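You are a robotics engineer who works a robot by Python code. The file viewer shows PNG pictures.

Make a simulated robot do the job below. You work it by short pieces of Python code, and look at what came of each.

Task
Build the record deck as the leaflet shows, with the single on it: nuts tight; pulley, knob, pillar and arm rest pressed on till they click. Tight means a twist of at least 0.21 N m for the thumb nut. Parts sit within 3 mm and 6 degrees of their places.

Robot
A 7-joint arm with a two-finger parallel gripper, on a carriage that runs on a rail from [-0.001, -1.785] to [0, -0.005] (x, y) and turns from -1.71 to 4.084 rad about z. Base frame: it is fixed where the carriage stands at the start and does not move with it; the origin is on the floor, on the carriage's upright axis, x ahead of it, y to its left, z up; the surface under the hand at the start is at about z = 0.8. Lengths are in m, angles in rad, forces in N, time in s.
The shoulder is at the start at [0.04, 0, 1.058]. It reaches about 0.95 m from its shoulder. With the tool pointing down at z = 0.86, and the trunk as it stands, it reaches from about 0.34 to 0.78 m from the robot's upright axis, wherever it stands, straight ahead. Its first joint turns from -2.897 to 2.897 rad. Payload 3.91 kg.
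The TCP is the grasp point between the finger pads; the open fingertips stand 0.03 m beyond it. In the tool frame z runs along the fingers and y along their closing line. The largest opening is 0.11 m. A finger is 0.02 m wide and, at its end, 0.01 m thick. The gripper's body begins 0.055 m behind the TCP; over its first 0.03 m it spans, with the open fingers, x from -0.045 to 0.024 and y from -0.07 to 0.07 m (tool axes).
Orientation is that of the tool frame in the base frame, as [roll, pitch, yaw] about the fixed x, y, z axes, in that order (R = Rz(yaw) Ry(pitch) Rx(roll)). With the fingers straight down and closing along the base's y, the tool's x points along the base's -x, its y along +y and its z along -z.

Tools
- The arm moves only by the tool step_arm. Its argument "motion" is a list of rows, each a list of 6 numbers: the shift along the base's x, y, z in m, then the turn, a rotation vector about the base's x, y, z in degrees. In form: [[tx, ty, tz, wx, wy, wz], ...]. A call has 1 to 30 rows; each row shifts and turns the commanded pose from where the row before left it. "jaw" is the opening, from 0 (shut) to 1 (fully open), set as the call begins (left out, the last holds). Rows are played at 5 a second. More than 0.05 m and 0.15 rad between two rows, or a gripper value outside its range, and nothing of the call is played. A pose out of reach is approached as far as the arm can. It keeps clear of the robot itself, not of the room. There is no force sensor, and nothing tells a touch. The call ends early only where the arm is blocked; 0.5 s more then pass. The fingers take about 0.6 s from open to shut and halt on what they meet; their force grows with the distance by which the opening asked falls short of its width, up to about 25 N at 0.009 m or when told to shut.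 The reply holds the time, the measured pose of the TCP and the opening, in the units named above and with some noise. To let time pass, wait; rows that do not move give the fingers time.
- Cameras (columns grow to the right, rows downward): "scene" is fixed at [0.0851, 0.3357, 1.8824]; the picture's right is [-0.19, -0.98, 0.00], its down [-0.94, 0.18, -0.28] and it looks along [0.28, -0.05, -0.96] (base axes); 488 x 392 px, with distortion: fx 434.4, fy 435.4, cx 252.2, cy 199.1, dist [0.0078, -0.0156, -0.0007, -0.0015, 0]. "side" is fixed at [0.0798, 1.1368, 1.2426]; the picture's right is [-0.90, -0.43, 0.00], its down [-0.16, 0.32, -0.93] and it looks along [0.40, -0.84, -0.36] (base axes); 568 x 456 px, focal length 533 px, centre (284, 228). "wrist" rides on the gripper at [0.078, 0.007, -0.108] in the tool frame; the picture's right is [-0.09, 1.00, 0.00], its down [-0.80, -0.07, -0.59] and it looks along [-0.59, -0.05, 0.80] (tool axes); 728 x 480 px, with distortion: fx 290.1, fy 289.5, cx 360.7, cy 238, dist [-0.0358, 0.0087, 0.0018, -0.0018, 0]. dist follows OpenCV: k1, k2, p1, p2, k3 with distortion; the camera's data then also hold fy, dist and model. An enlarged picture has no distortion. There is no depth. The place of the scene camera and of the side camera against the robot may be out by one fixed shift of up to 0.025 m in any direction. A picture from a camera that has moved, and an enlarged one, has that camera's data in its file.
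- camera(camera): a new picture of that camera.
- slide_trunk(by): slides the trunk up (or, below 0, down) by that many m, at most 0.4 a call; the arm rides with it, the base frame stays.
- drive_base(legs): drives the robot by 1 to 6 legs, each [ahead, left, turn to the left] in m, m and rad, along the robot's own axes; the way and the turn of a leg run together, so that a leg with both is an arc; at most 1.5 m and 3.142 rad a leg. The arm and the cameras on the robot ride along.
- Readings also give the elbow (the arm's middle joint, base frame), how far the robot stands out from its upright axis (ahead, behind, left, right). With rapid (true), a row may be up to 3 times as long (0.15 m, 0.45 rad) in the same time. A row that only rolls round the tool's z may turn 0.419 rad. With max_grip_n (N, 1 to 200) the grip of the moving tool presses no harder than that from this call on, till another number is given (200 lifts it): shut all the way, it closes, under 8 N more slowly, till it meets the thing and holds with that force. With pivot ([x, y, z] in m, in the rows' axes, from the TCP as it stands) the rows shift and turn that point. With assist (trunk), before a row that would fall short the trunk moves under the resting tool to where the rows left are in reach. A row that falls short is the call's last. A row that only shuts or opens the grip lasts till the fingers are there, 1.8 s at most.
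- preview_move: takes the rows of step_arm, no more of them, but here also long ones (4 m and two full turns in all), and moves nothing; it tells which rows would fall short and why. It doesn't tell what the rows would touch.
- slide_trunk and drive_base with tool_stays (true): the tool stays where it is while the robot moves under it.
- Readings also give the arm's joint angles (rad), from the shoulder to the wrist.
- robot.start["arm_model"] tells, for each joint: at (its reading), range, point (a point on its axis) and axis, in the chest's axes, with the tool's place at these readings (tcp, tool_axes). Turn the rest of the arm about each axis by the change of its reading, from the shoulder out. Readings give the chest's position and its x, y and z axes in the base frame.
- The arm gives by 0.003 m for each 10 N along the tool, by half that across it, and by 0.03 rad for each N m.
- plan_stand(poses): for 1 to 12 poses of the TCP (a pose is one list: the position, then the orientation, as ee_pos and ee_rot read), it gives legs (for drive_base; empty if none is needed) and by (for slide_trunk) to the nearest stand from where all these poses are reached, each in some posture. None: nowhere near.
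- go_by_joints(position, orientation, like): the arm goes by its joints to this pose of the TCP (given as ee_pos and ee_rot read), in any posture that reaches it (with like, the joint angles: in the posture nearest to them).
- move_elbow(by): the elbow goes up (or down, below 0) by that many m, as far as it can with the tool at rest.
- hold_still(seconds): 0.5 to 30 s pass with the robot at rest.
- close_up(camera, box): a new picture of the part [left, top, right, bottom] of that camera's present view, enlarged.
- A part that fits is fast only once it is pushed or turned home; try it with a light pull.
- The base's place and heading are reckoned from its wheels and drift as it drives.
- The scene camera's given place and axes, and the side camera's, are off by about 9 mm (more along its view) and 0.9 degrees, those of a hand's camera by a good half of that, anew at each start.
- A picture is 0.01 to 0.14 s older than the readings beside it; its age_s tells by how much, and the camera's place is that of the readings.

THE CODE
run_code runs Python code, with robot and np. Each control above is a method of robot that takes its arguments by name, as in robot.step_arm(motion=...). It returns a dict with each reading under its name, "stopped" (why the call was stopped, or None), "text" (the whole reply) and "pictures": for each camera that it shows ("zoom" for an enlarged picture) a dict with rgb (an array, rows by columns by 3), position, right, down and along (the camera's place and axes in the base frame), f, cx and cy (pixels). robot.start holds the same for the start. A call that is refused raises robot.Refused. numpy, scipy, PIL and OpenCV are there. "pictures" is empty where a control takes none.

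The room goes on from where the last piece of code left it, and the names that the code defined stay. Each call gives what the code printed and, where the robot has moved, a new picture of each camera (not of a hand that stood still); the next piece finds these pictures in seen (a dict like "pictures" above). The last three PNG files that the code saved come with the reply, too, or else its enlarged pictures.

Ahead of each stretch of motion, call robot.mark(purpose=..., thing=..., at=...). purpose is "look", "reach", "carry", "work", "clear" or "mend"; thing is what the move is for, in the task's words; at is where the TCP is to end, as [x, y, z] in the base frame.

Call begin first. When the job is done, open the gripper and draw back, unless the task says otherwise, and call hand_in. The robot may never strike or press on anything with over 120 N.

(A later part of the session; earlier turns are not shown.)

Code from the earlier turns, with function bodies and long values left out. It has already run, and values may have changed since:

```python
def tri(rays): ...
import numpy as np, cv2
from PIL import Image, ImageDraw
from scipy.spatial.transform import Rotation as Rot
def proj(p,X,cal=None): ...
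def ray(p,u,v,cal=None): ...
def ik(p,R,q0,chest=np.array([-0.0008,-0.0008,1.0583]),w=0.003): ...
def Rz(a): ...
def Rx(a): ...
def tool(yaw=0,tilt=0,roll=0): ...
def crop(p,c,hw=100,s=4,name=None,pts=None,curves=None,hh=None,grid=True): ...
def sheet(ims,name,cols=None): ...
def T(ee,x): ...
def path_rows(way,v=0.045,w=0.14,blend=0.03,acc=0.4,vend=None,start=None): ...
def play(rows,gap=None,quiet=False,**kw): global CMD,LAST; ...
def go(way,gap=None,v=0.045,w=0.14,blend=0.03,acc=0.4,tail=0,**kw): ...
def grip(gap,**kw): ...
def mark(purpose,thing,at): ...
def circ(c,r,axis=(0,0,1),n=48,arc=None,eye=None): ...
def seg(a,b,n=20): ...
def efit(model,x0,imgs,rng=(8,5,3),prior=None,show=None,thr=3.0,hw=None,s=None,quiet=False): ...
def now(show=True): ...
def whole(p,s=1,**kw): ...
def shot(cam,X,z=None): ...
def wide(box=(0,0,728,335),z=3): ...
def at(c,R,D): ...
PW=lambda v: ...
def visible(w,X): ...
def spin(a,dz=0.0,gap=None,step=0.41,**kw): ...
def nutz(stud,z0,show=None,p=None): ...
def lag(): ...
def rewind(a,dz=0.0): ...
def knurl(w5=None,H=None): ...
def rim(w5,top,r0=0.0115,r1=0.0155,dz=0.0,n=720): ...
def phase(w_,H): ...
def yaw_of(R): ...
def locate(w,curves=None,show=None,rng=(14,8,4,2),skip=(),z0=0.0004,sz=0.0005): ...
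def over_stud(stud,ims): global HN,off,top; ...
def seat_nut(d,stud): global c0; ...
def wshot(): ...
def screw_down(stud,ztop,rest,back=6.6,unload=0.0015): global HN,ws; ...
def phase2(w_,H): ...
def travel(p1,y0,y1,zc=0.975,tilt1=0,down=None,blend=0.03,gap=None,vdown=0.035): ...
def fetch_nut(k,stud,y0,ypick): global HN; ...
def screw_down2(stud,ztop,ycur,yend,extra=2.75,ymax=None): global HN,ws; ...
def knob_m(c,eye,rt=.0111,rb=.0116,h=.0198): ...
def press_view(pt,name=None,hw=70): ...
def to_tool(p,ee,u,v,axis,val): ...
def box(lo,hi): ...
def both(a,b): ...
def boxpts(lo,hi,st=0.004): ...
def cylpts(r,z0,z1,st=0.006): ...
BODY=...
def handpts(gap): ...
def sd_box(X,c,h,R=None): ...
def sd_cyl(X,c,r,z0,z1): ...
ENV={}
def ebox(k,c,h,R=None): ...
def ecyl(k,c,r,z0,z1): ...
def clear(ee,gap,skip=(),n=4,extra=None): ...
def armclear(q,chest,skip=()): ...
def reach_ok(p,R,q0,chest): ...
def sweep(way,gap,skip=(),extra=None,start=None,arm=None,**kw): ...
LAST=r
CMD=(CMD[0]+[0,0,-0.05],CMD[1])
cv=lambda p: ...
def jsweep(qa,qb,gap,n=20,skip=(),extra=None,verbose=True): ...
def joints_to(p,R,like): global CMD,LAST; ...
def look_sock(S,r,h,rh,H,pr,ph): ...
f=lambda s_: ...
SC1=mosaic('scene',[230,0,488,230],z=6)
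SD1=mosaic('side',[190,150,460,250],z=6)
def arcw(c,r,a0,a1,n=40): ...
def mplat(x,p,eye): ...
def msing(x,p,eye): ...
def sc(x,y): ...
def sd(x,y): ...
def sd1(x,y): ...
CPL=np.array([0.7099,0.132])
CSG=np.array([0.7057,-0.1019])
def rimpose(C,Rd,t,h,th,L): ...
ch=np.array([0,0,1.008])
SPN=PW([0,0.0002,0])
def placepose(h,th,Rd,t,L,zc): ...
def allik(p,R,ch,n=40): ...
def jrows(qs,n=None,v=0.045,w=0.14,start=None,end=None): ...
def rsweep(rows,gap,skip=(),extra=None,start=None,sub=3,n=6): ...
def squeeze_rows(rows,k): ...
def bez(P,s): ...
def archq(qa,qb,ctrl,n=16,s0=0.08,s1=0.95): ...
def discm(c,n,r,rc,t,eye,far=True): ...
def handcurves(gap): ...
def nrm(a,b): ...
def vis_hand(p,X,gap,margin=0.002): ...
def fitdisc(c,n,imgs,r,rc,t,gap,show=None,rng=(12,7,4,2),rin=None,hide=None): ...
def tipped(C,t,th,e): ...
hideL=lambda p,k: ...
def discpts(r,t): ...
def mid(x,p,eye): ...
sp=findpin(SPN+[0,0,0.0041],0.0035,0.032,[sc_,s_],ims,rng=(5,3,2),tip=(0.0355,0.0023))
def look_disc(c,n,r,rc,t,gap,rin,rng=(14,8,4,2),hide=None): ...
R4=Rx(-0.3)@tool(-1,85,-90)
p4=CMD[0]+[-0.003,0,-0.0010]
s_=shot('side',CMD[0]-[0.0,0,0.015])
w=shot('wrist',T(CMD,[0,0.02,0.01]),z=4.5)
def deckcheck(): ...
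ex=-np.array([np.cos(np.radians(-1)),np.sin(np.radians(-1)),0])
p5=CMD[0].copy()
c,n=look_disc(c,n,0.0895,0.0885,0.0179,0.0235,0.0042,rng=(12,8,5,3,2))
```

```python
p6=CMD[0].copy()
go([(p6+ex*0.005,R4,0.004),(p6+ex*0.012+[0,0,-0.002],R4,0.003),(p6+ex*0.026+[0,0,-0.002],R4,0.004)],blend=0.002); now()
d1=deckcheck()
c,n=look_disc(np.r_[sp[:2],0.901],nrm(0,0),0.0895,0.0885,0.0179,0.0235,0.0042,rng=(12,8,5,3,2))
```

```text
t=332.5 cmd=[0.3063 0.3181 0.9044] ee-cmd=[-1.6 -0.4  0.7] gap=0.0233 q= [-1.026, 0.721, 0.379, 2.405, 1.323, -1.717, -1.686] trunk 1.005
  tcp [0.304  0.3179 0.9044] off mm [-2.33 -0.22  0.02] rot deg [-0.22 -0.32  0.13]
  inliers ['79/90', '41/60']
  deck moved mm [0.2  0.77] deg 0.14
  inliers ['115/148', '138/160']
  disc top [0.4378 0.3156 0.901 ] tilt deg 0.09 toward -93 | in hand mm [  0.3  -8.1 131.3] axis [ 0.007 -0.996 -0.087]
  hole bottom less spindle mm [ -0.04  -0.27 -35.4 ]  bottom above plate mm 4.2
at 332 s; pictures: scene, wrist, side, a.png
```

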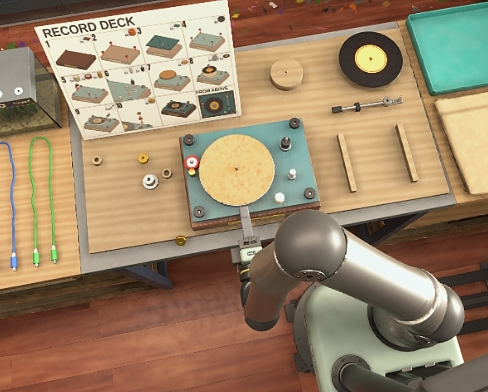

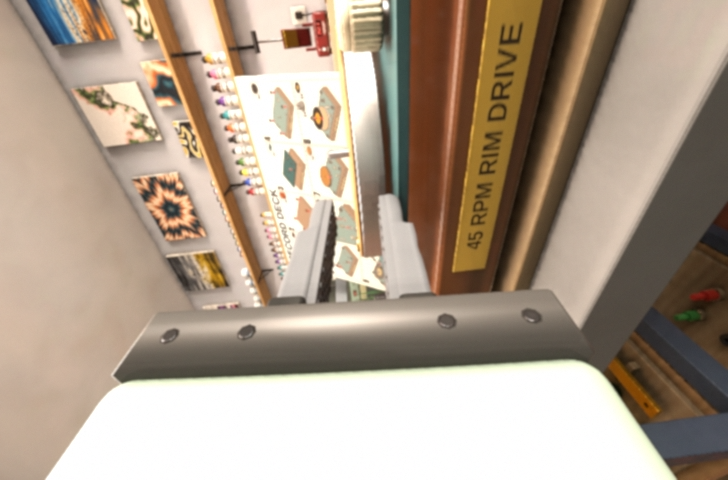

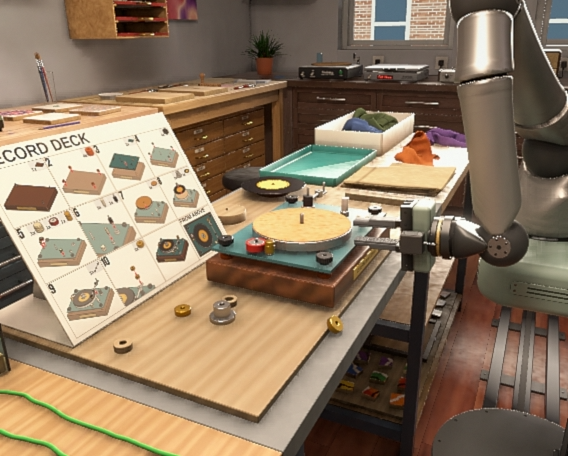

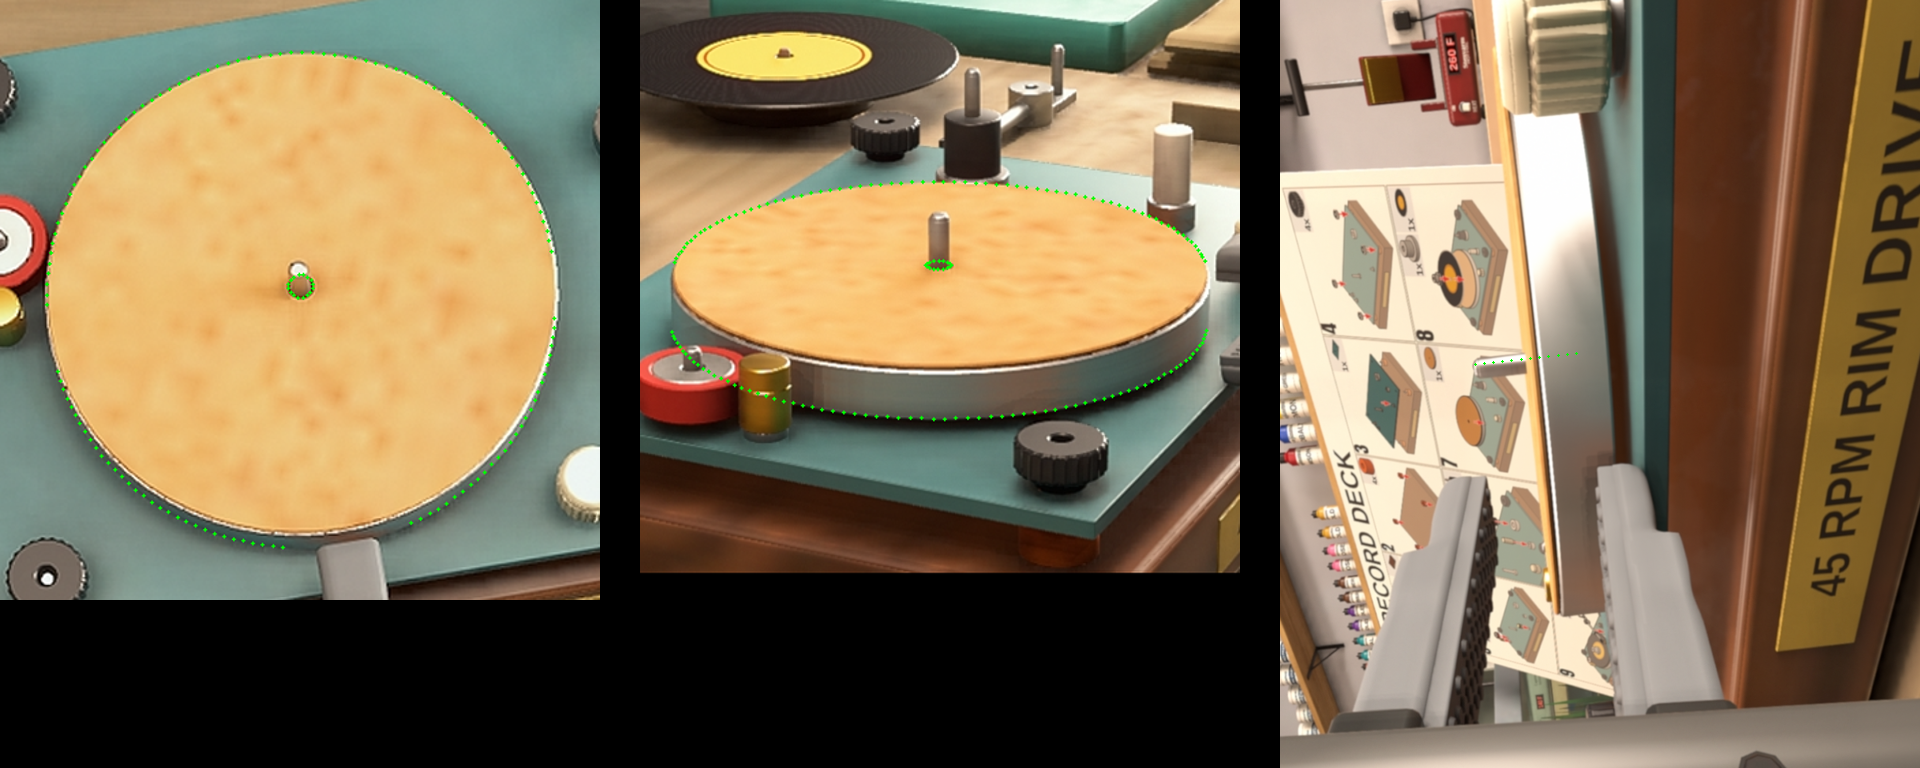

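```python
ecyl('platter',sp,0.0897,0.883,0.901); ecyl('pinStandP',CPL,0.0035,0.8335,0.841)
def handpts(gap):
    d=dict(BODY); f=np.vstack([boxpts((-.0098,0,.005),(.0098,.0100,.030),.002),boxpts((-.0105,0,-.045),(.0105,.0148,.005),.003),boxpts((-.0125,0,-.066),(.0125,.0165,-.045))])+[0,gap/2,0]
    d['f+']=f; d['f-']=f*[1,-1,1]; return d
for h in (-30,-22,-17,35,42):
    for th in (12,15,18):
        p,R,g=rimpose(CSG,0.087,0.002,h,th,0.019)
        out=sorted(sum([clear((p-R[:,2]*d,R),g,n=8) for d in (-0.002,0.01,0.02,0.03)],[])); u=[]
        for o in out:
            if o[1:] not in [k[1:] for k in u]: u.append(o)
        print(h,th,round(g,4),u[:6])
```

```text
-30 12 0.0609 [(-4.0, 'rail', 'ta_tube'), (-0.6, 'f+', 'ta_saddle'), (0.6, 'f+', 'ta_tube'), (2.2, 'f+', 'single'), (2.5, 'rail', 'ta_saddle'), (4.9, 'rail', 'ta_head')]
-30 15 0.0742 [(1.3, 'f+', 'ta_saddle'), (2.2, 'f+', 'single'), (2.9, 'f+', 'ta_tube'), (6.2, 'f+', 'board'), (6.6, 'rail', 'ta_tube'), (6.8, 'rail', 'ta_saddle')]
-30 18 0.0874 [(2.2, 'f+', 'single'), (3.4, 'f+', 'ta_saddle'), (5.2, 'f+', 'ta_tube'), (6.2, 'f+', 'board'), (16.8, 'rail', 'ta_saddle'), (17.2, 'rail', 'ta_tube')]
-22 12 0.0609 [(-0.7, 'f+', 'ta_tube'), (0.3, 'f+', 'ta_saddle'), (2.2, 'f+', 'single'), (2.9, 'rail', 'ta_saddle'), (5.8, 'rail', 'ta_tube'), (6.6, 'f+', 'board')]
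-22 15 0.0742 [(1.2, 'f+', 'ta_tube'), (2.2, 'f+', 'single'), (2.3, 'f+', 'ta_saddle'), (6.2, 'f+', 'board'), (7.1, 'rail', 'ta_saddle'), (9.5, 'rail', 'ta_tube')]
-22 18 0.0874 [(2.2, 'f+', 'single'), (3.0, 'f+', 'ta_tube'), (4.0, 'f+', 'ta_saddle'), (6.2, 'f+', 'board'), (16.9, 'rail', 'ta_saddle'), (17.6, 'f+', 'table')]
-17 12 0.0609 [(-1.3, 'f+', 'ta_tube'), (2.2, 'f+', 'single'), (5.9, 'f+', 'ta_saddle'), (6.4, 'rail', 'ta_saddle'), (6.6, 'f+', 'board'), (10.5, 'rail', 'board')]
-17 15 0.0742 [(0.4, 'f+', 'ta_tube'), (2.2, 'f+', 'single'), (6.2, 'f+', 'board'), (7.1, 'f+', 'ta_saddle'), (9.6, 'rail', 'ta_saddle'), (14.9, 'rail', 'ta_tube')]
-17 18 0.0874 [(2.1, 'f+', 'ta_tube'), (2.2, 'f+', 'single'), (6.2, 'f+', 'board'), (9.9, 'f+', 'ta_saddle'), (17.6, 'f+', 'table'), (18.0, 'rail', 'ta_saddle')]
35 12 0.0609 [(2.2, 'f+', 'single'), (6.6, 'f+', 'board'), (7.6, 'green', 'cloth'), (8.6, 'rail', 'cloth'), (10.5, 'rail', 'board'), (14.0, 'green', 'board')]
35 15 0.0742 [(2.2, 'f+', 'single'), (6.2, 'f+', 'board'), (16.0, 'f+', 'ta_tail'), (17.6, 'f+', 'table'), (18.4, 'green', 'tray'), (18.9, 'rail', 'tray')]
35 18 0.0874 [(2.2, 'f+', 'single'), (6.2, 'f+', 'board'), (17.6, 'f+', 'ta_tail'), (17.6, 'f+', 'table'), (22.2, 'f+', 'ta_pin'), (24.3, 'green', 'tray')]
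42 12 0.0609 [(-3.4, 'green', 'tray'), (-2.8, 'rail', 'tray'), (2.2, 'f+', 'single'), (4.7, 'green', 'cloth'), (4.7, 'rail', 'cloth'), (6.5, 'f+', 'tray')]
42 15 0.0742 [(2.2, 'f+', 'single'), (4.9, 'green', 'tray'), (5.1, 'rail', 'tray'), (6.2, 'f+', 'board'), (9.5, 'f+', 'tray'), (17.0, 'green', 'cloth')]
42 18 0.0874 [(2.2, 'f+', 'single'), (6.2, 'f+', 'board'), (13.7, 'f+', 'tray'), (15.6, 'rail', 'tray'), (15.7, 'green', 'tray'), (17.6, 'f+', 'table')]
at 332 s; pictures: none, as the robot has not moved
```

```python
print('tray',tri([ray(SC1,1222,545),ray(SD1,1003/1.15,197/1.15)]),tri([ray(SC1,1075,92),ray(SD1,481/1.15,141/1.15)]))
print('cloth',tri([ray(SC1,1236,598),ray(SD1,1062/1.15,212/1.15)]),tri([ray(SC1,1440,1148),ray(SD1,1712/1.15,266/1.15)]))
hS,thS=34,14.5
pS,RSg,gS=rimpose(CSG,0.087,0.002,hS,thS,0.019); print(pS,gS)
preS=pS-RSg[:,2]*0.032+[0,0,0.005]
p0=CMD[0].copy()
way=[(p0+[-0.001,0,0.05],tool(-1,85,-90),0.03),(np.array([0.40,0.27,1.015]),tool(3,83,-90)),(np.array([0.52,0.12,1.015]),tool(14,80,-90)),(preS+[-0.02,0.025,0.075],tool(hS-2,90-thS,-90)),(preS,RSg,0.025)]
rows=path_rows(way,blend=[0.03,0.06,0.08,0.04]); rsweep(rows,lambda k:0.0235 if k<1 else gS,n=9); print(robot.preview_move(motion=rows.tolist())['text'])
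q=np.array(LAST['joint angles']); p,R=CMD
for k,x in enumerate(rows):
    p=p+x[:3]; R=Rot.from_rotvec(np.radians(x[3:])).as_matrix()@R
    q,e1,e2=ik(p,R,q,ch)
    if k%2==0 or k==len(rows)-1: print(k,np.round(p,3),np.round(q,2),round(e1*1e3,1),armclear(q,ch)[0])
```

```text
tray (array([ 0.5808, -0.2446,  0.8298]), [np.float64(0.0016899663510042677), np.float64(0.00168996635100409)]) (array([ 0.8254, -0.2487,  0.8287]), [np.float64(0.0009724067651992466), np.float64(0.000972406765199429)])
cloth (array([ 0.5555, -0.2449,  0.8261]), [np.float64(0.0020832889345341866), np.float64(0.002083288934534159)]) (array([ 0.2943, -0.2489,  0.8308]), [np.float64(0.000511434791109014), np.float64(0.0005114347911091159)])
[ 0.6284 -0.154   0.87  ] 0.07199956106226366
19 rows; least room [(0.9, 'f+', 'plate', 1), (8.1, 'f+', 'platter', 2), (14.6, 'f+', 'ta_pin', 17), (17.7, 'f+', 'single', 18), (18.3, 'f+', 'ta_tail', 18), (19.8, 'f+', 'board', 18), (20.4, 'f-', 'platter', 0), (21.5, 'f+', 'plinth', 1), (23.5, 'green', 'cloth', 18)]
would fall short: row 7, 8, 9, 10, 11, 12, 13, 14, 15, 16, 17, 18 (row 7: joint 4 at its end (1 is at the shoulder); short by 0.045 m and 0.052 rad; another posture of the arm reaches the last pose; with assist the robot looks for a place from which the rows are in reach)
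0 [0.306 0.318 0.918] [-1.02  0.68  0.39  2.41  1.33 -1.7  -1.71] 0.0 (182.9, 'table')
2 [0.334 0.303 0.973] [-0.93  0.47  0.38  2.47  1.26 -1.57 -1.84] 0.0 (192.7, 'plate')
4 [0.402 0.261 1.009] [-0.74  0.29  0.28  2.53  0.99 -1.32 -1.89] 0.0 (153.1, 'knob')
6 [0.46  0.194 1.015] [-0.52  0.22  0.13  2.57  0.57 -1.12 -1.79] 5.5 (128.1, 'nutFR')
8 [0.51  0.121 1.011] [-0.27  0.22 -0.01  2.56  0.02 -1.04 -1.58] 0.0 (130.0, 'nutFR')
10 [0.539 0.039 0.998] [-0.03  0.3  -0.13  2.48 -0.5  -1.06 -1.36] 0.0 (176.2, 'railL')
12 [ 0.559 -0.046  0.979] [ 0.16  0.42 -0.23  2.33 -0.92 -1.15 -1.19] 0.0 (156.9, 'railR')
14 [ 0.579 -0.128  0.96 ] [ 0.31  0.58 -0.3   2.1  -1.2  -1.27 -1.05] 0.0 (144.4, 'cloth')
16 [ 0.594 -0.16   0.917] [ 0.36  0.73 -0.3   1.97 -1.25 -1.33 -1.05] 0.0 (102.1, 'cloth')
18 [ 0.603 -0.171  0.883] [ 0.39  0.83 -0.29  1.89 -1.25 -1.36 -1.08] 0.0 (68.4, 'cloth')
at 332 s; pictures: scene, wrist, side
```

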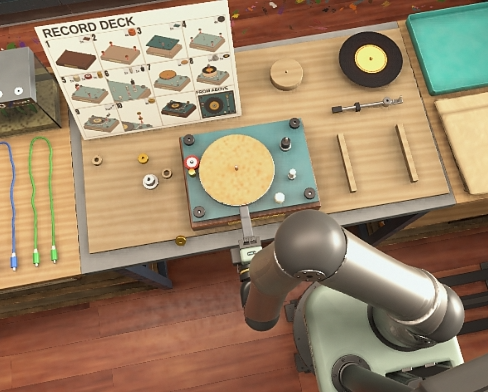

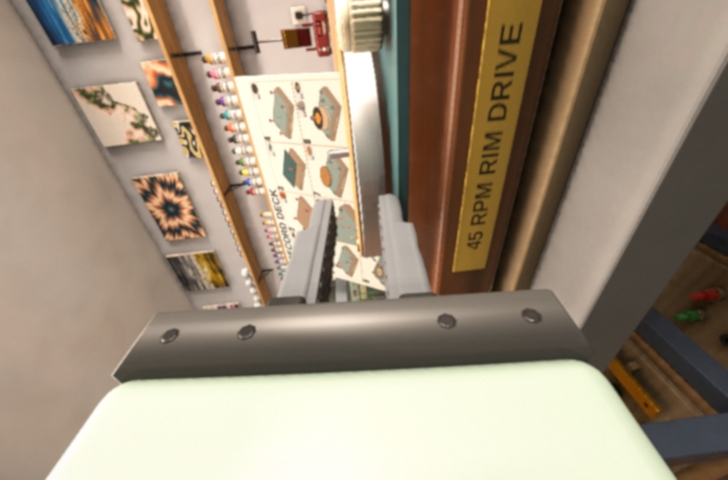

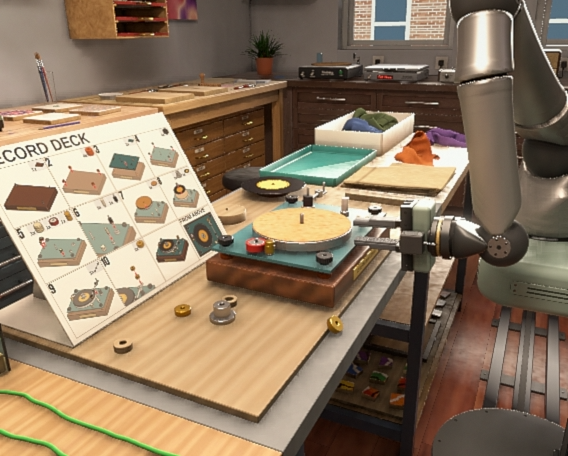

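```python
ebox('cloth',[0.425,-0.45,0.815],[0.135,0.206,0.017])
st=(p0+[0.0,0,0.05],tool(-1,85,-90))
way=[(np.array([0.43,0.295,1.02]),tool(2,83,-90)),(np.array([0.555,0.13,1.02]),tool(12,80,-90)),(preS+[-0.012,0.015,0.075],tool(hS-2,90-thS,-90)),(preS,RSg,0.025)]
rows0=path_rows([st+(0.03,)]); rows=path_rows(way,blend=[0.07,0.08,0.04],start=st); rsweep(rows0,0.0235); rsweep(rows,gS,n=9,start=st); print(robot.preview_move(motion=np.vstack([rows0,rows]).tolist())['text'])
q=np.array(LAST['joint angles']); p,R=st; m=0
for k,x in enumerate(rows):
    p=p+x[:3]; R=Rot.from_rotvec(np.radians(x[3:])).as_matrix()@R
    q,e1,e2=ik(p,R,q,ch); m=max(m,q[3])
print(m)
```

```text
3 rows; least room [(5.6, 'f+', 'plate', 0), (12.9, 'f+', 'platter', 0), (20.1, 'f-', 'platter', 0), (26.5, 'f+', 'plinth', 0), (39.0, 'f-', 'plate', 0), (59.9, 'f-', 'plinth', 0)]
19 rows; least room [(11.9, 'f+', 'platter', 0), (16.9, 'f+', 'ta_pin', 17), (17.6, 'green', 'cloth', 18), (17.7, 'f+', 'single', 18), (17.7, 'rail', 'cloth', 18), (18.3, 'f+', 'ta_tail', 18), (19.8, 'f+', 'board', 18), (25.5, 'f+', 'cloth', 18), (25.8, 'rail', 'tray', 18)]
every row is in reach
2.4688458646900786
at 332 s; pictures: scene, wrist, side
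```

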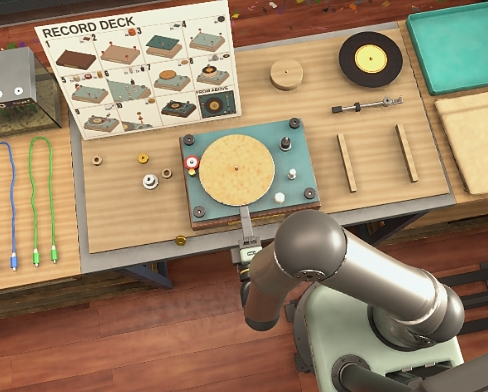

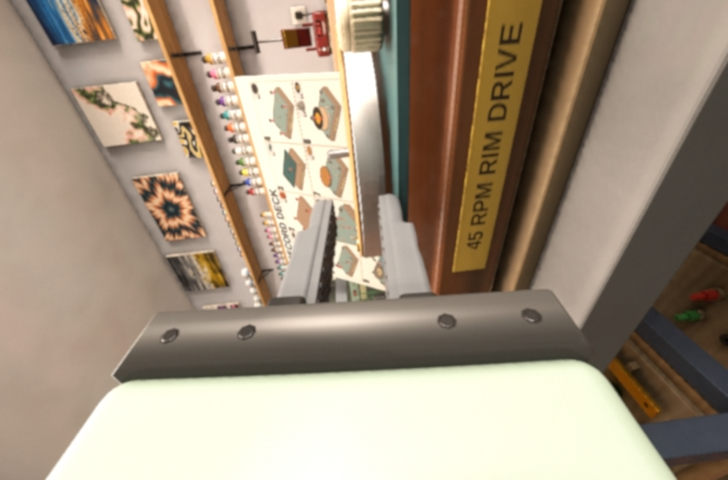

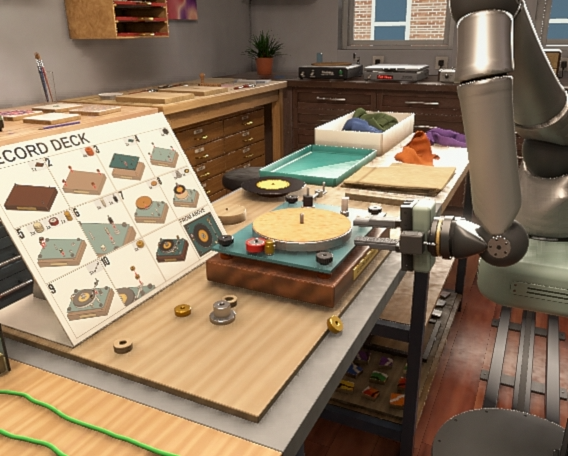

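```python
st=(p0+[0.0,0,0.062],tool(-1,85,-90))
mark('clear','platter',st[0]); go([st+(0.035,)])
mark('reach','single',pS)
rows=path_rows(way,blend=[0.07,0.08,0.04]); rsweep(rows,gS,n=6)
play(rows,gap=gS); now()
w=wide(); ims=[]
def singm(c,n,eye): return [circ(c,0.0868,n,arc=(70,290),eye=eye,n=60),circ(c-n*0.002,0.087,n,arc=(-58,52),eye=eye,n=50),circ(c,0.0438,n,n=60)]
x=efit(lambda x,p,e:singm(x[:3],np.array([0,0,1.]),e),[*CSG,0.8355],[w],rng=(14,8,4,2),show=ims,s=1.3); print(x,np.round((x[:3]-[*CSG,0.8355])*1e3,2))
ims[0].save('a.png')
s_=shot('side',CMD[0],z=5); sc_=shot('scene',CMD[0],z=5); hc=T(CMD,handcurves(LAST['finger_gap']))
sheet([crop(p,proj(p,CMD[0]-RSg[:,2]*0.01),hw=130,s=3.5,grid=False,curves=[proj(p,hc)]) for p in (s_,sc_)],'b.png')
```

```text
t=333.6 cmd=[0.3063 0.3181 0.9664] ee-cmd=[-1.  -0.6  0. ] gap=0.0237 q= [-0.995, 0.513, 0.419, 2.435, 1.363, -1.632, -1.841] trunk 1.0049
19 rows; least room [(16.9, 'f+', 'ta_pin', 17), (17.6, 'green', 'cloth', 18), (17.7, 'f+', 'single', 18), (17.7, 'rail', 'cloth', 18), (18.3, 'f+', 'ta_tail', 18), (19.8, 'f+', 'board', 18)]
t=337.8 cmd=[ 0.6027 -0.1714  0.883 ] ee-cmd=[-0.6 -1.8 -0.7] gap=0.0722 q= [0.442, 0.824, -0.223, 1.892, -1.279, -1.328, -1.086] trunk 1.0075
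  tcp [ 0.6004 -0.1713  0.8837] off mm [-2.31  0.04  0.63] rot deg [ 0.19 -0.14  0.39]
  inliers ['130/170']
[ 0.7082 -0.1003  0.8353] [ 2.51  1.65 -0.24]
at 338 s; pictures: scene, wrist, side, a.png, b.png
```

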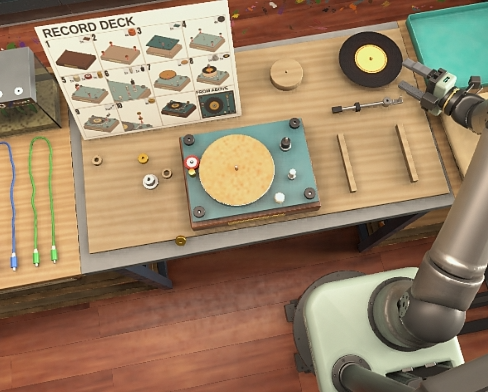

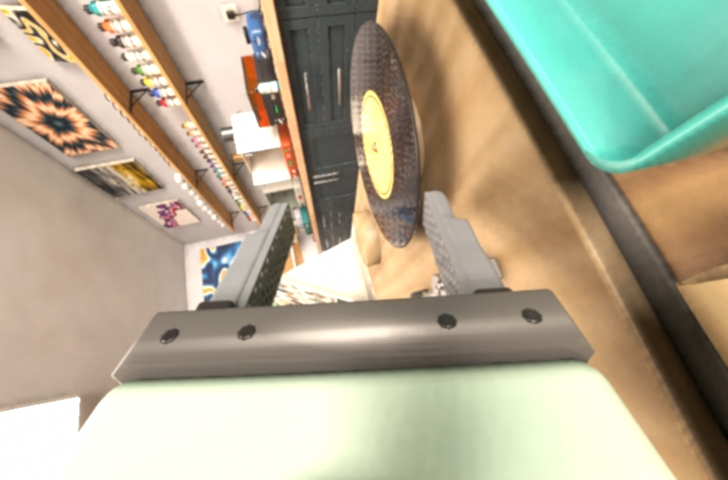

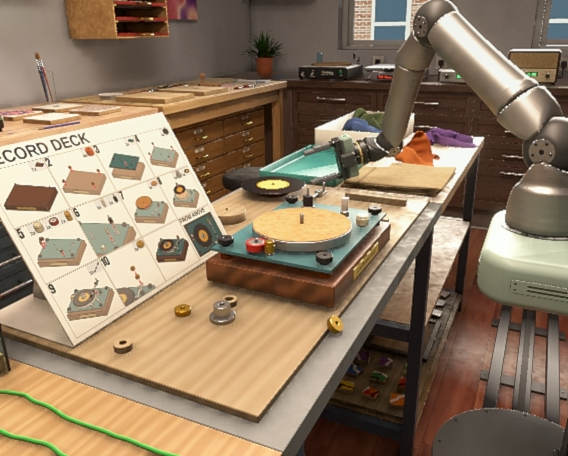

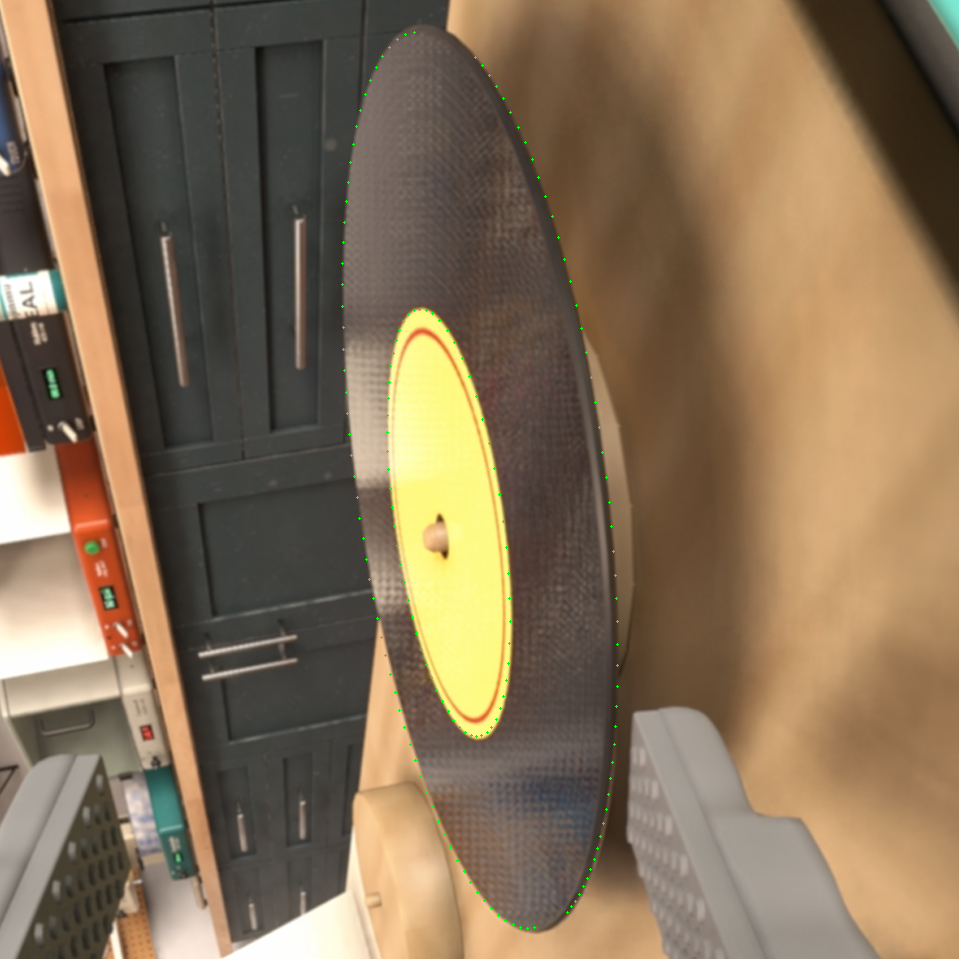

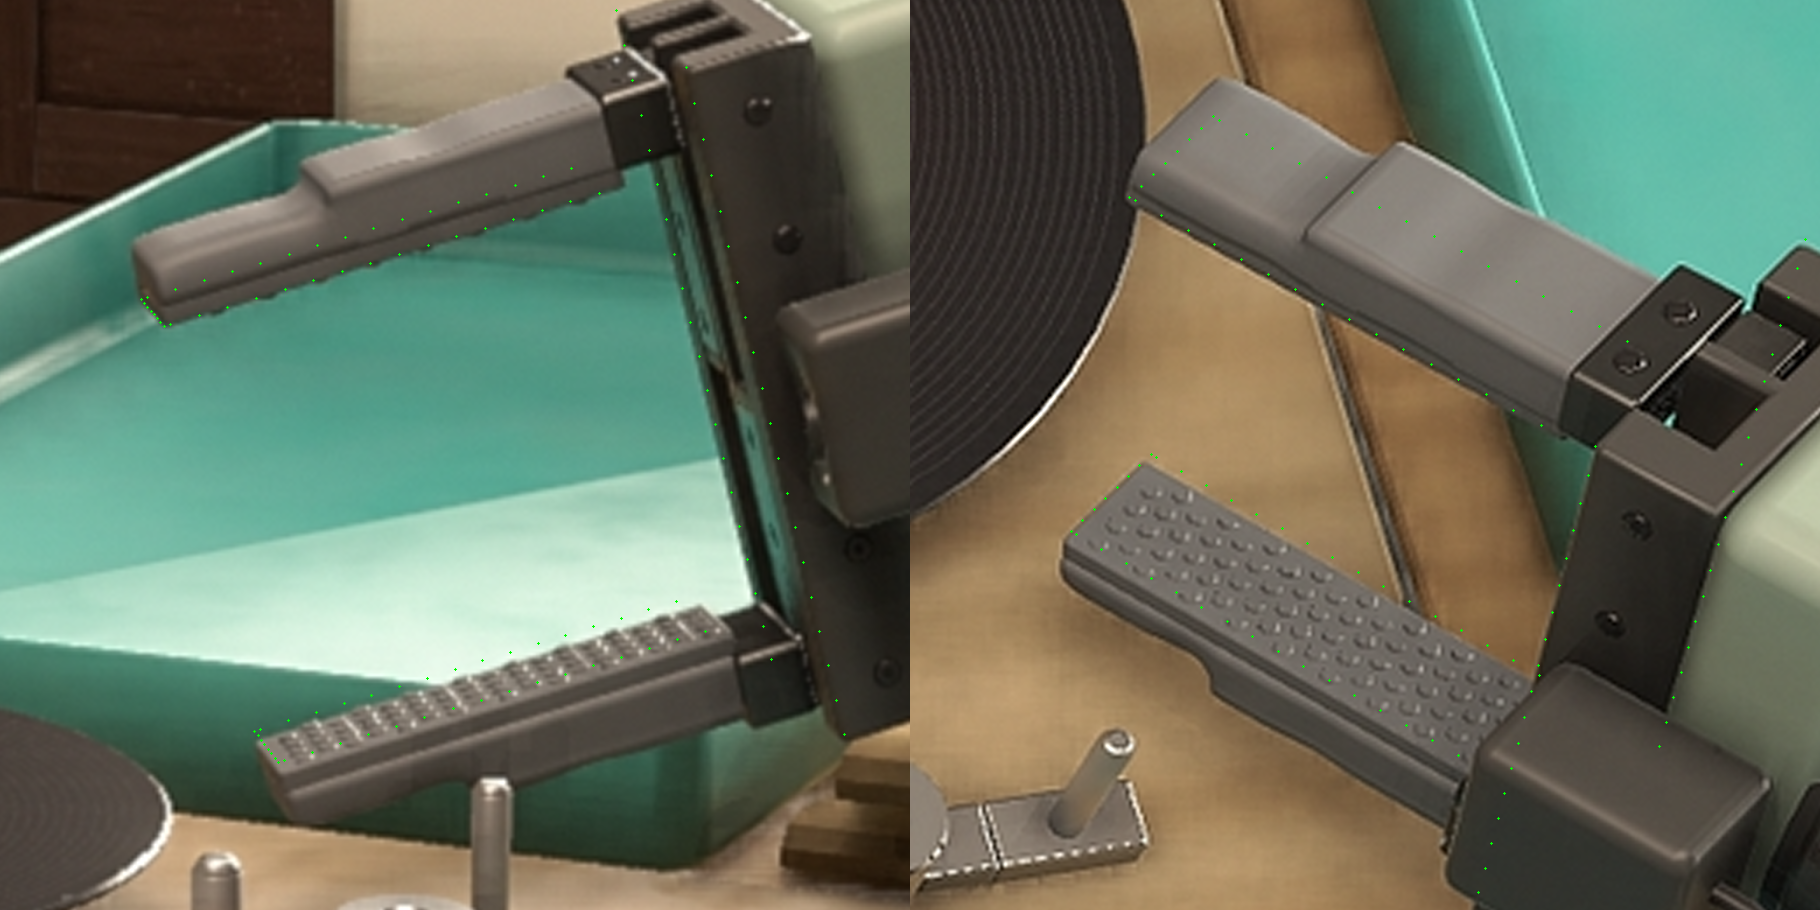

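```python
eS=np.array([np.cos(np.radians(hS)),np.sin(np.radians(hS)),0])
pIn=pS+eS*0.001+[0,0,-0.0005]+RSg[:,2]*0.002
go([(pIn-RSg[:,2]*0.026,RSg,0.008),(pIn,RSg,0.01)],blend=0.003); now()
w=wide()
sc_=shot('scene',np.r_[CSG-[0.03,0.015],0.84],z=4.5); s_=shot('side',pIn-[0,0,.02],z=6)
a=crop(w,(1230,520),hw=280,hh=480,s=0.8,grid=False)
b=whole(sc_,s=1.6,grid=False,curves=[proj(sc_,circ(np.r_[CSG,0.8355],0.087,n=90))])
c_=crop(s_,proj(s_,pIn+[0.01,0.01,-0.03]),hw=120,hh=120,s=3,grid=False)
W=Image.new('RGB',(448+781+720,768)); W.paste(a,(0,0)); W.paste(b,(448,0)); W.paste(c_,(1229,0)); W.save('a.png')
```

```text
t=339.3 cmd=[ 0.6308 -0.1524  0.869 ] ee-cmd=[-0.8  0.8 -0.8] gap=0.0722 q= [0.403, 0.867, -0.194, 1.838, -1.229, -1.283, -1.082] trunk 1.0075
  tcp [ 0.629  -0.1518  0.8696] off mm [-1.83  0.58  0.57] rot deg [ 0.16 -0.02  0.42]
at 339 s; pictures: scene, wrist, side, a.png
```

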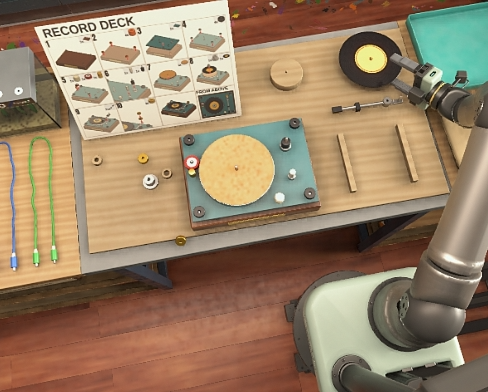

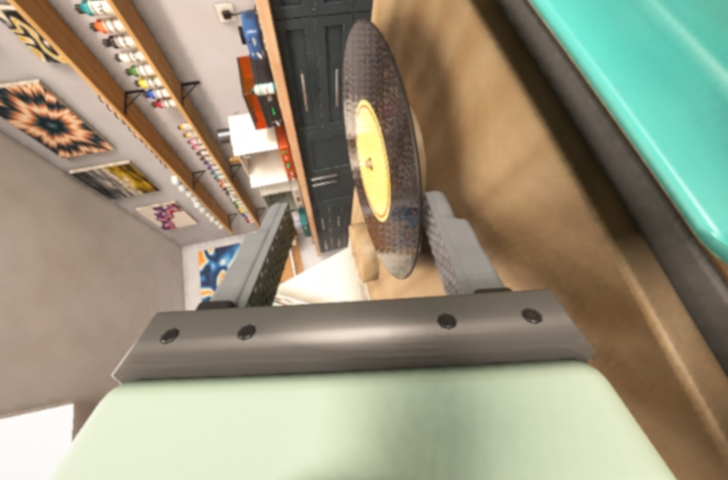

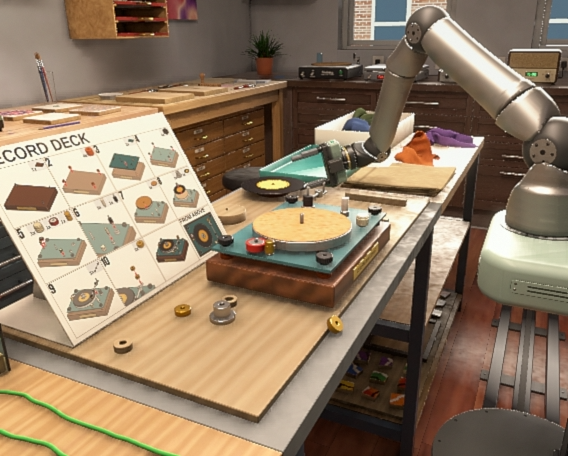

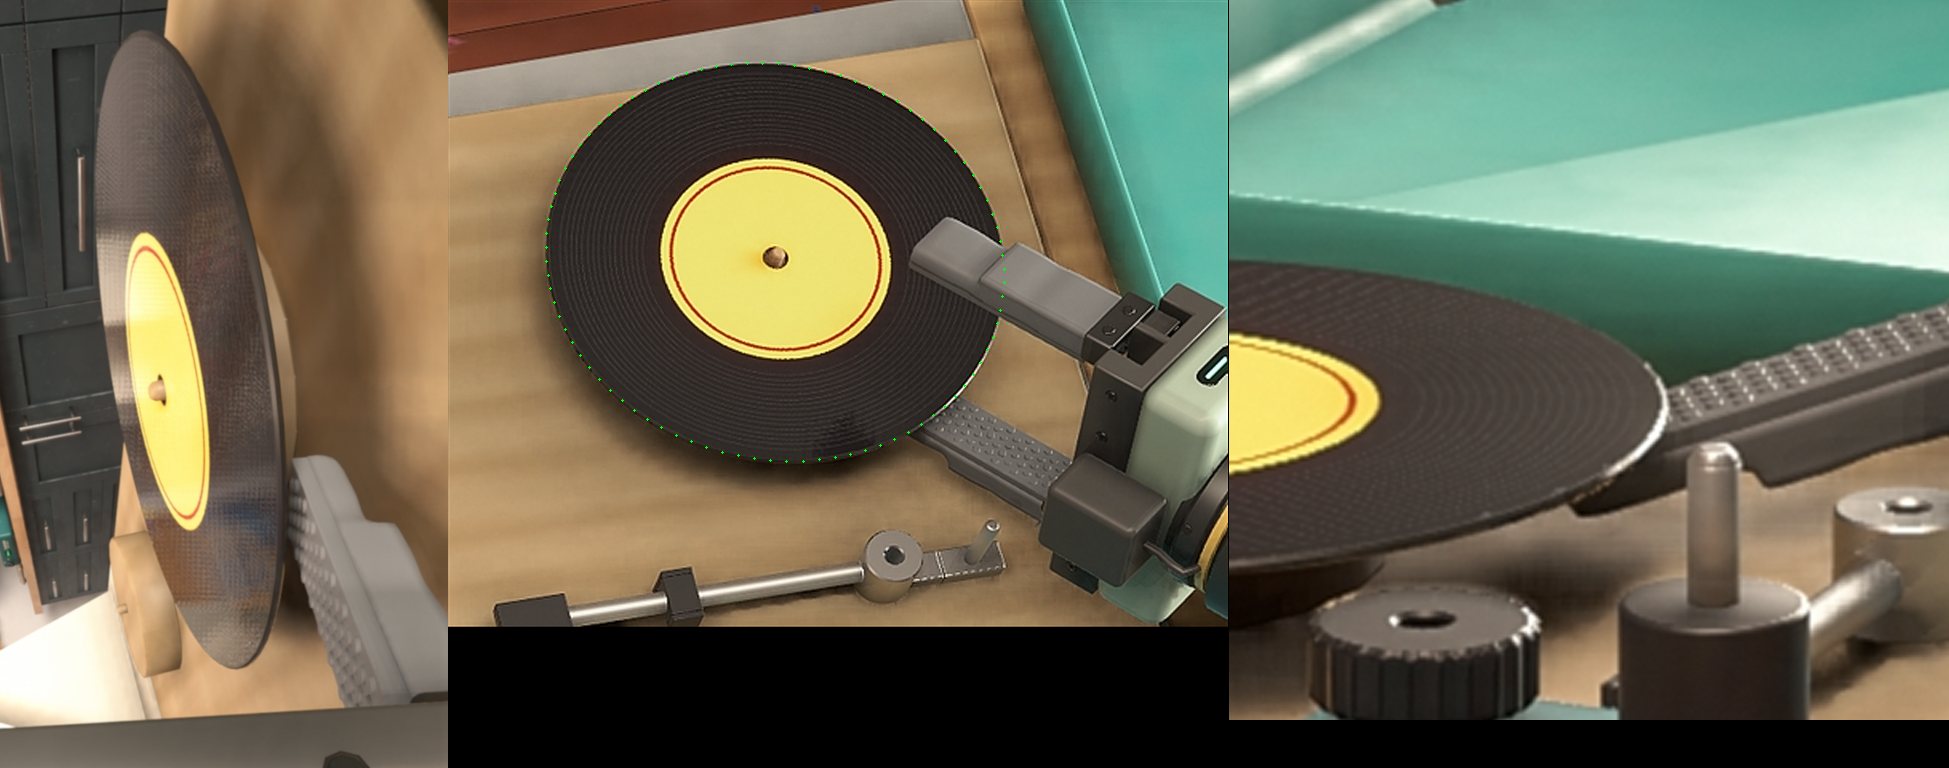

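```python
mark('work','single',CMD[0])
grip(0); now()
c,n=tipped(CSG,0.002,thS,eS); print(c)
sc_=shot('scene',c,z=4.5); s_=shot('side',c,z=5); ims=[]
c,n=fitdisc(c,n,[sc_,s_],0.087,0.0868,0.002,0.002,ims,rin=0.0438,rng=(16,10,6,3,2))
w=wide(); ims=[i.resize((600,600)) for i in ims]+[crop(w,(1180,520),hw=400,hh=480,s=0.8,grid=False)]
sheet(ims,'a.png')
```

```text
t=340.0 cmd=[ 0.6308 -0.1524  0.869 ] ee-cmd=[-0.7  0.7 -0.8] gap=0.0014 q= [0.403, 0.869, -0.194, 1.836, -1.229, -1.285, -1.082] trunk 1.0075
  tcp [ 0.629  -0.1519  0.8696] off mm [-1.81  0.49  0.55] rot deg [ 0.18 -0.06  0.42]
[ 0.7073 -0.1008  0.8465]
  inliers ['176/180', '156/172']
  disc top [ 0.7094 -0.0993  0.8454] tilt deg 14.16 toward 33 | in hand mm [-0.1 -0.9 97.7] axis [ 0.006 -1.    -0.006]
at 340 s; pictures: scene, wrist, side, a.png
```

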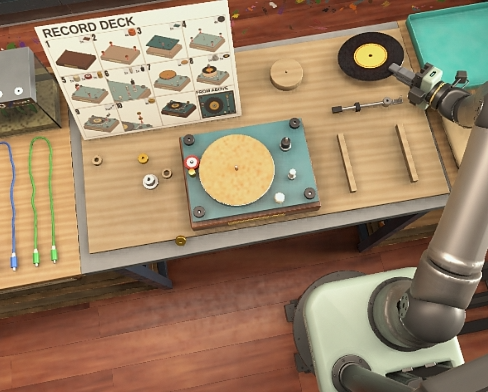

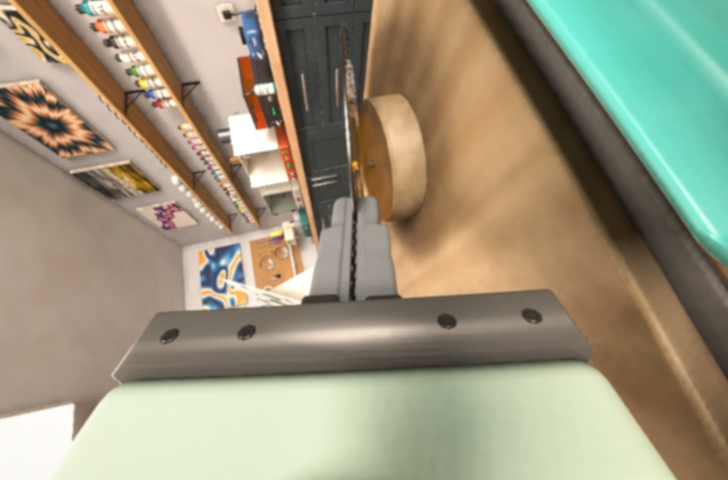

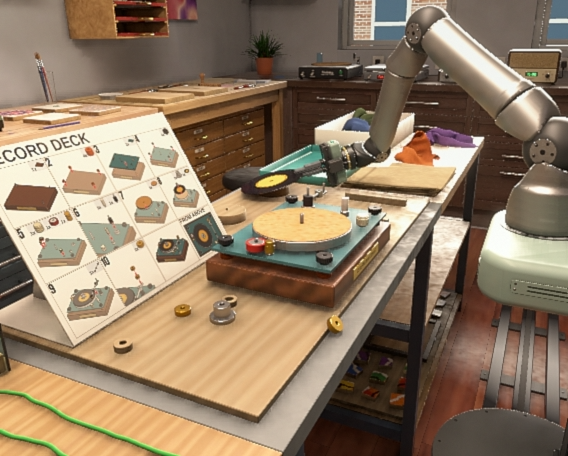

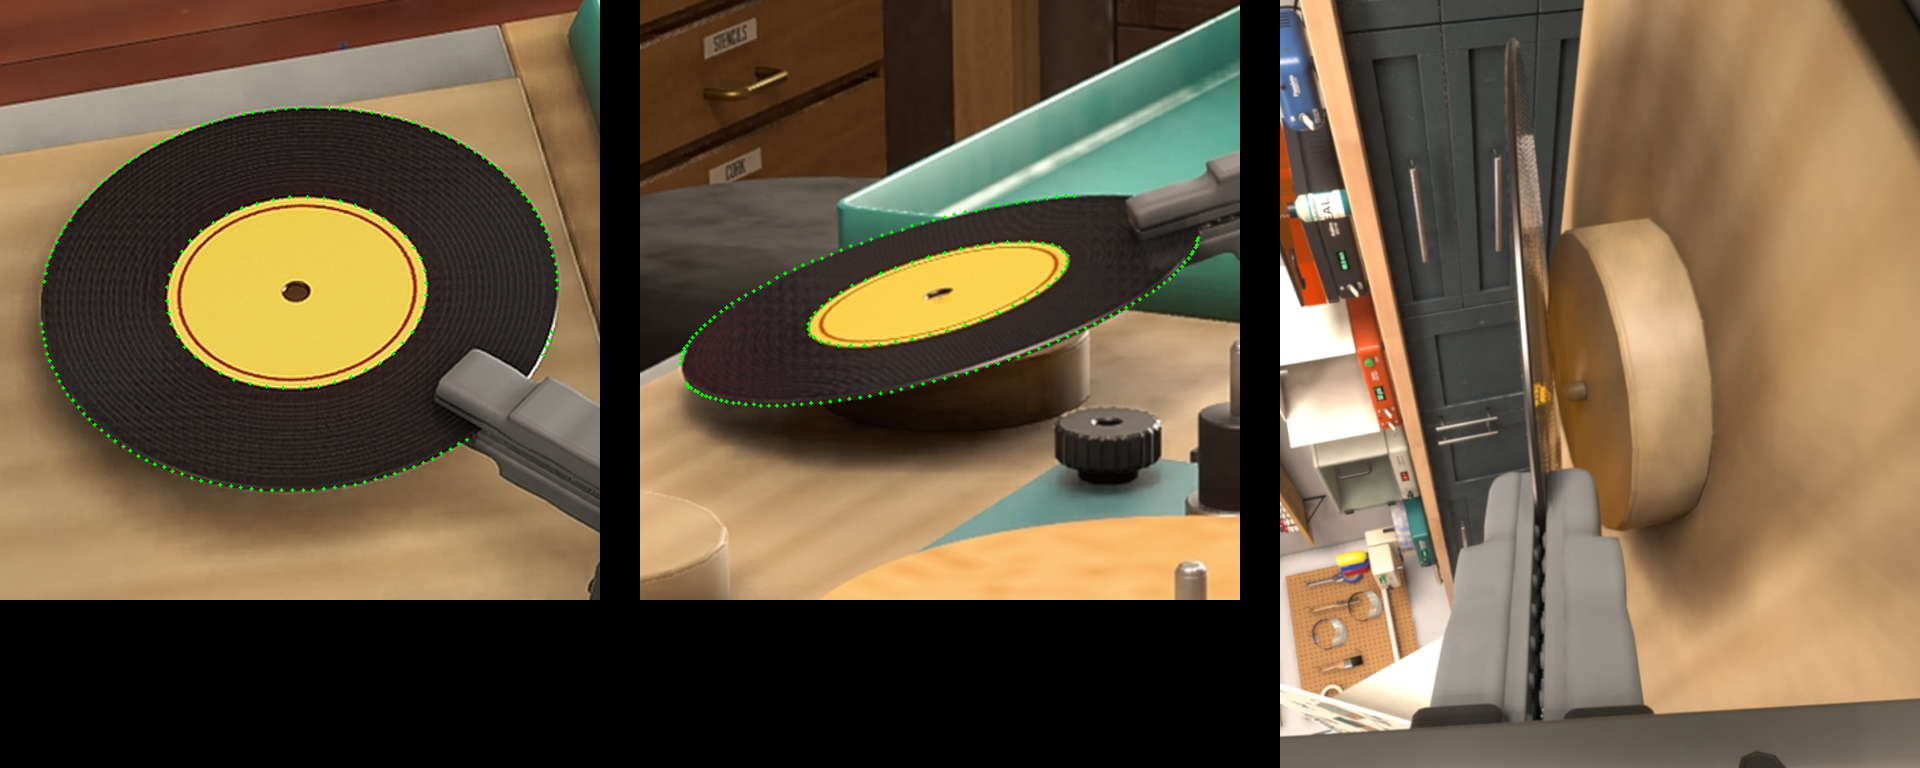

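```python
HS=np.array([0,0,0.0977]); held={'disc':HS+discpts(0.087,0.002)}
del ENV['single']
R5=tool(-1,85,-90); c0=T(CMD,HS); cH=np.r_[sp[:2],0.9185+0.007]
way=[at(c0+[0,0,0.025],RSg,HS)+(0.015,),(np.array([0.61,-0.12,0.985]),tool(28,82,-90)),(np.array([0.56,0.13,1.02]),tool(12,85,-90)),(np.array([0.43,0.295,1.02]),tool(2,85,-90)),at(cH+[0.003,0,0.05],R5,HS),at(cH,R5,HS)+(0.018,)]
rows=path_rows(way,v=0.04,blend=[0.012,0.06,0.08,0.05,0.025],acc=0.3); rsweep(rows,0.002,extra=held,skip=(('disc','standS'),),n=8); txt=robot.preview_move(motion=rows.tolist())['text']; print(txt)
assert 'every row' in txt
mark('carry','single',at(cH-[0,0,0.0145],R5,HS)[0])
play(rows); now()
def look_single(c,n,gap,rng=(14,8,4,2)):
    sc_=shot('scene',c,z=3.6); s_=shot('side',c,z=4); ims=[]
    c,n=fitdisc(c,n,[sc_,s_],0.087,0.0868,0.002,gap,ims,rin=0.0438,rng=rng)
    b=c-n*0.002; print('  hole bottom less spindle mm',np.round((b-np.r_[sp[:2],0.9185])*1e3,2),' bottom above cork mm',round((b[2]-0.901)*1e3,1))
    w=wide(); ims=[i.resize((600,600)) for i in ims]+[crop(w,(1180,520),hw=400,hh=480,s=0.8,grid=False,curves=[proj(w,seg(sp,sp+[0,0,.0355],12))])]
    sheet(ims,'a.png'); return c,n
c,n=look_single(T(CMD,HS),-R5[:,1],0.002)
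```

```text
22 rows; least room [(7.2, 'disc', 'spindle', 21), (14.0, 'disc', 'board', 0), (15.9, 'disc', 'platter', 21), (16.7, 'green', 'cloth', 0), (17.3, 'f+', 'platter', 21), (20.9, 'rail', 'ta_pin', 0), (20.9, 'rail', 'ta_tail', 0), (21.7, 'green', 'tray', 0)]
every row is in reach
t=344.7 cmd=[0.3405 0.3176 0.934 ] ee-cmd=[-0.2  0.6  0.6] gap=0.0014 q= [-0.899, 0.639, 0.415, 2.398, 1.232, -1.669, -1.789] trunk 1.0075
  tcp [0.3388 0.3188 0.9335] off mm [-1.67  1.25 -0.55] rot deg [-0.27 -0.14  0.17]
  inliers ['166/180', '127/168']
  disc top [0.4392 0.315  0.9265] tilt deg 5.33 toward -3 | in hand mm [ 0.8 -1.1 99. ] axis [ 0.003 -1.     0.006]
  hole bottom less spindle mm [ 1.19 -0.82  5.97]  bottom above cork mm 23.5
at 345 s; pictures: scene, wrist, side, a.png
```

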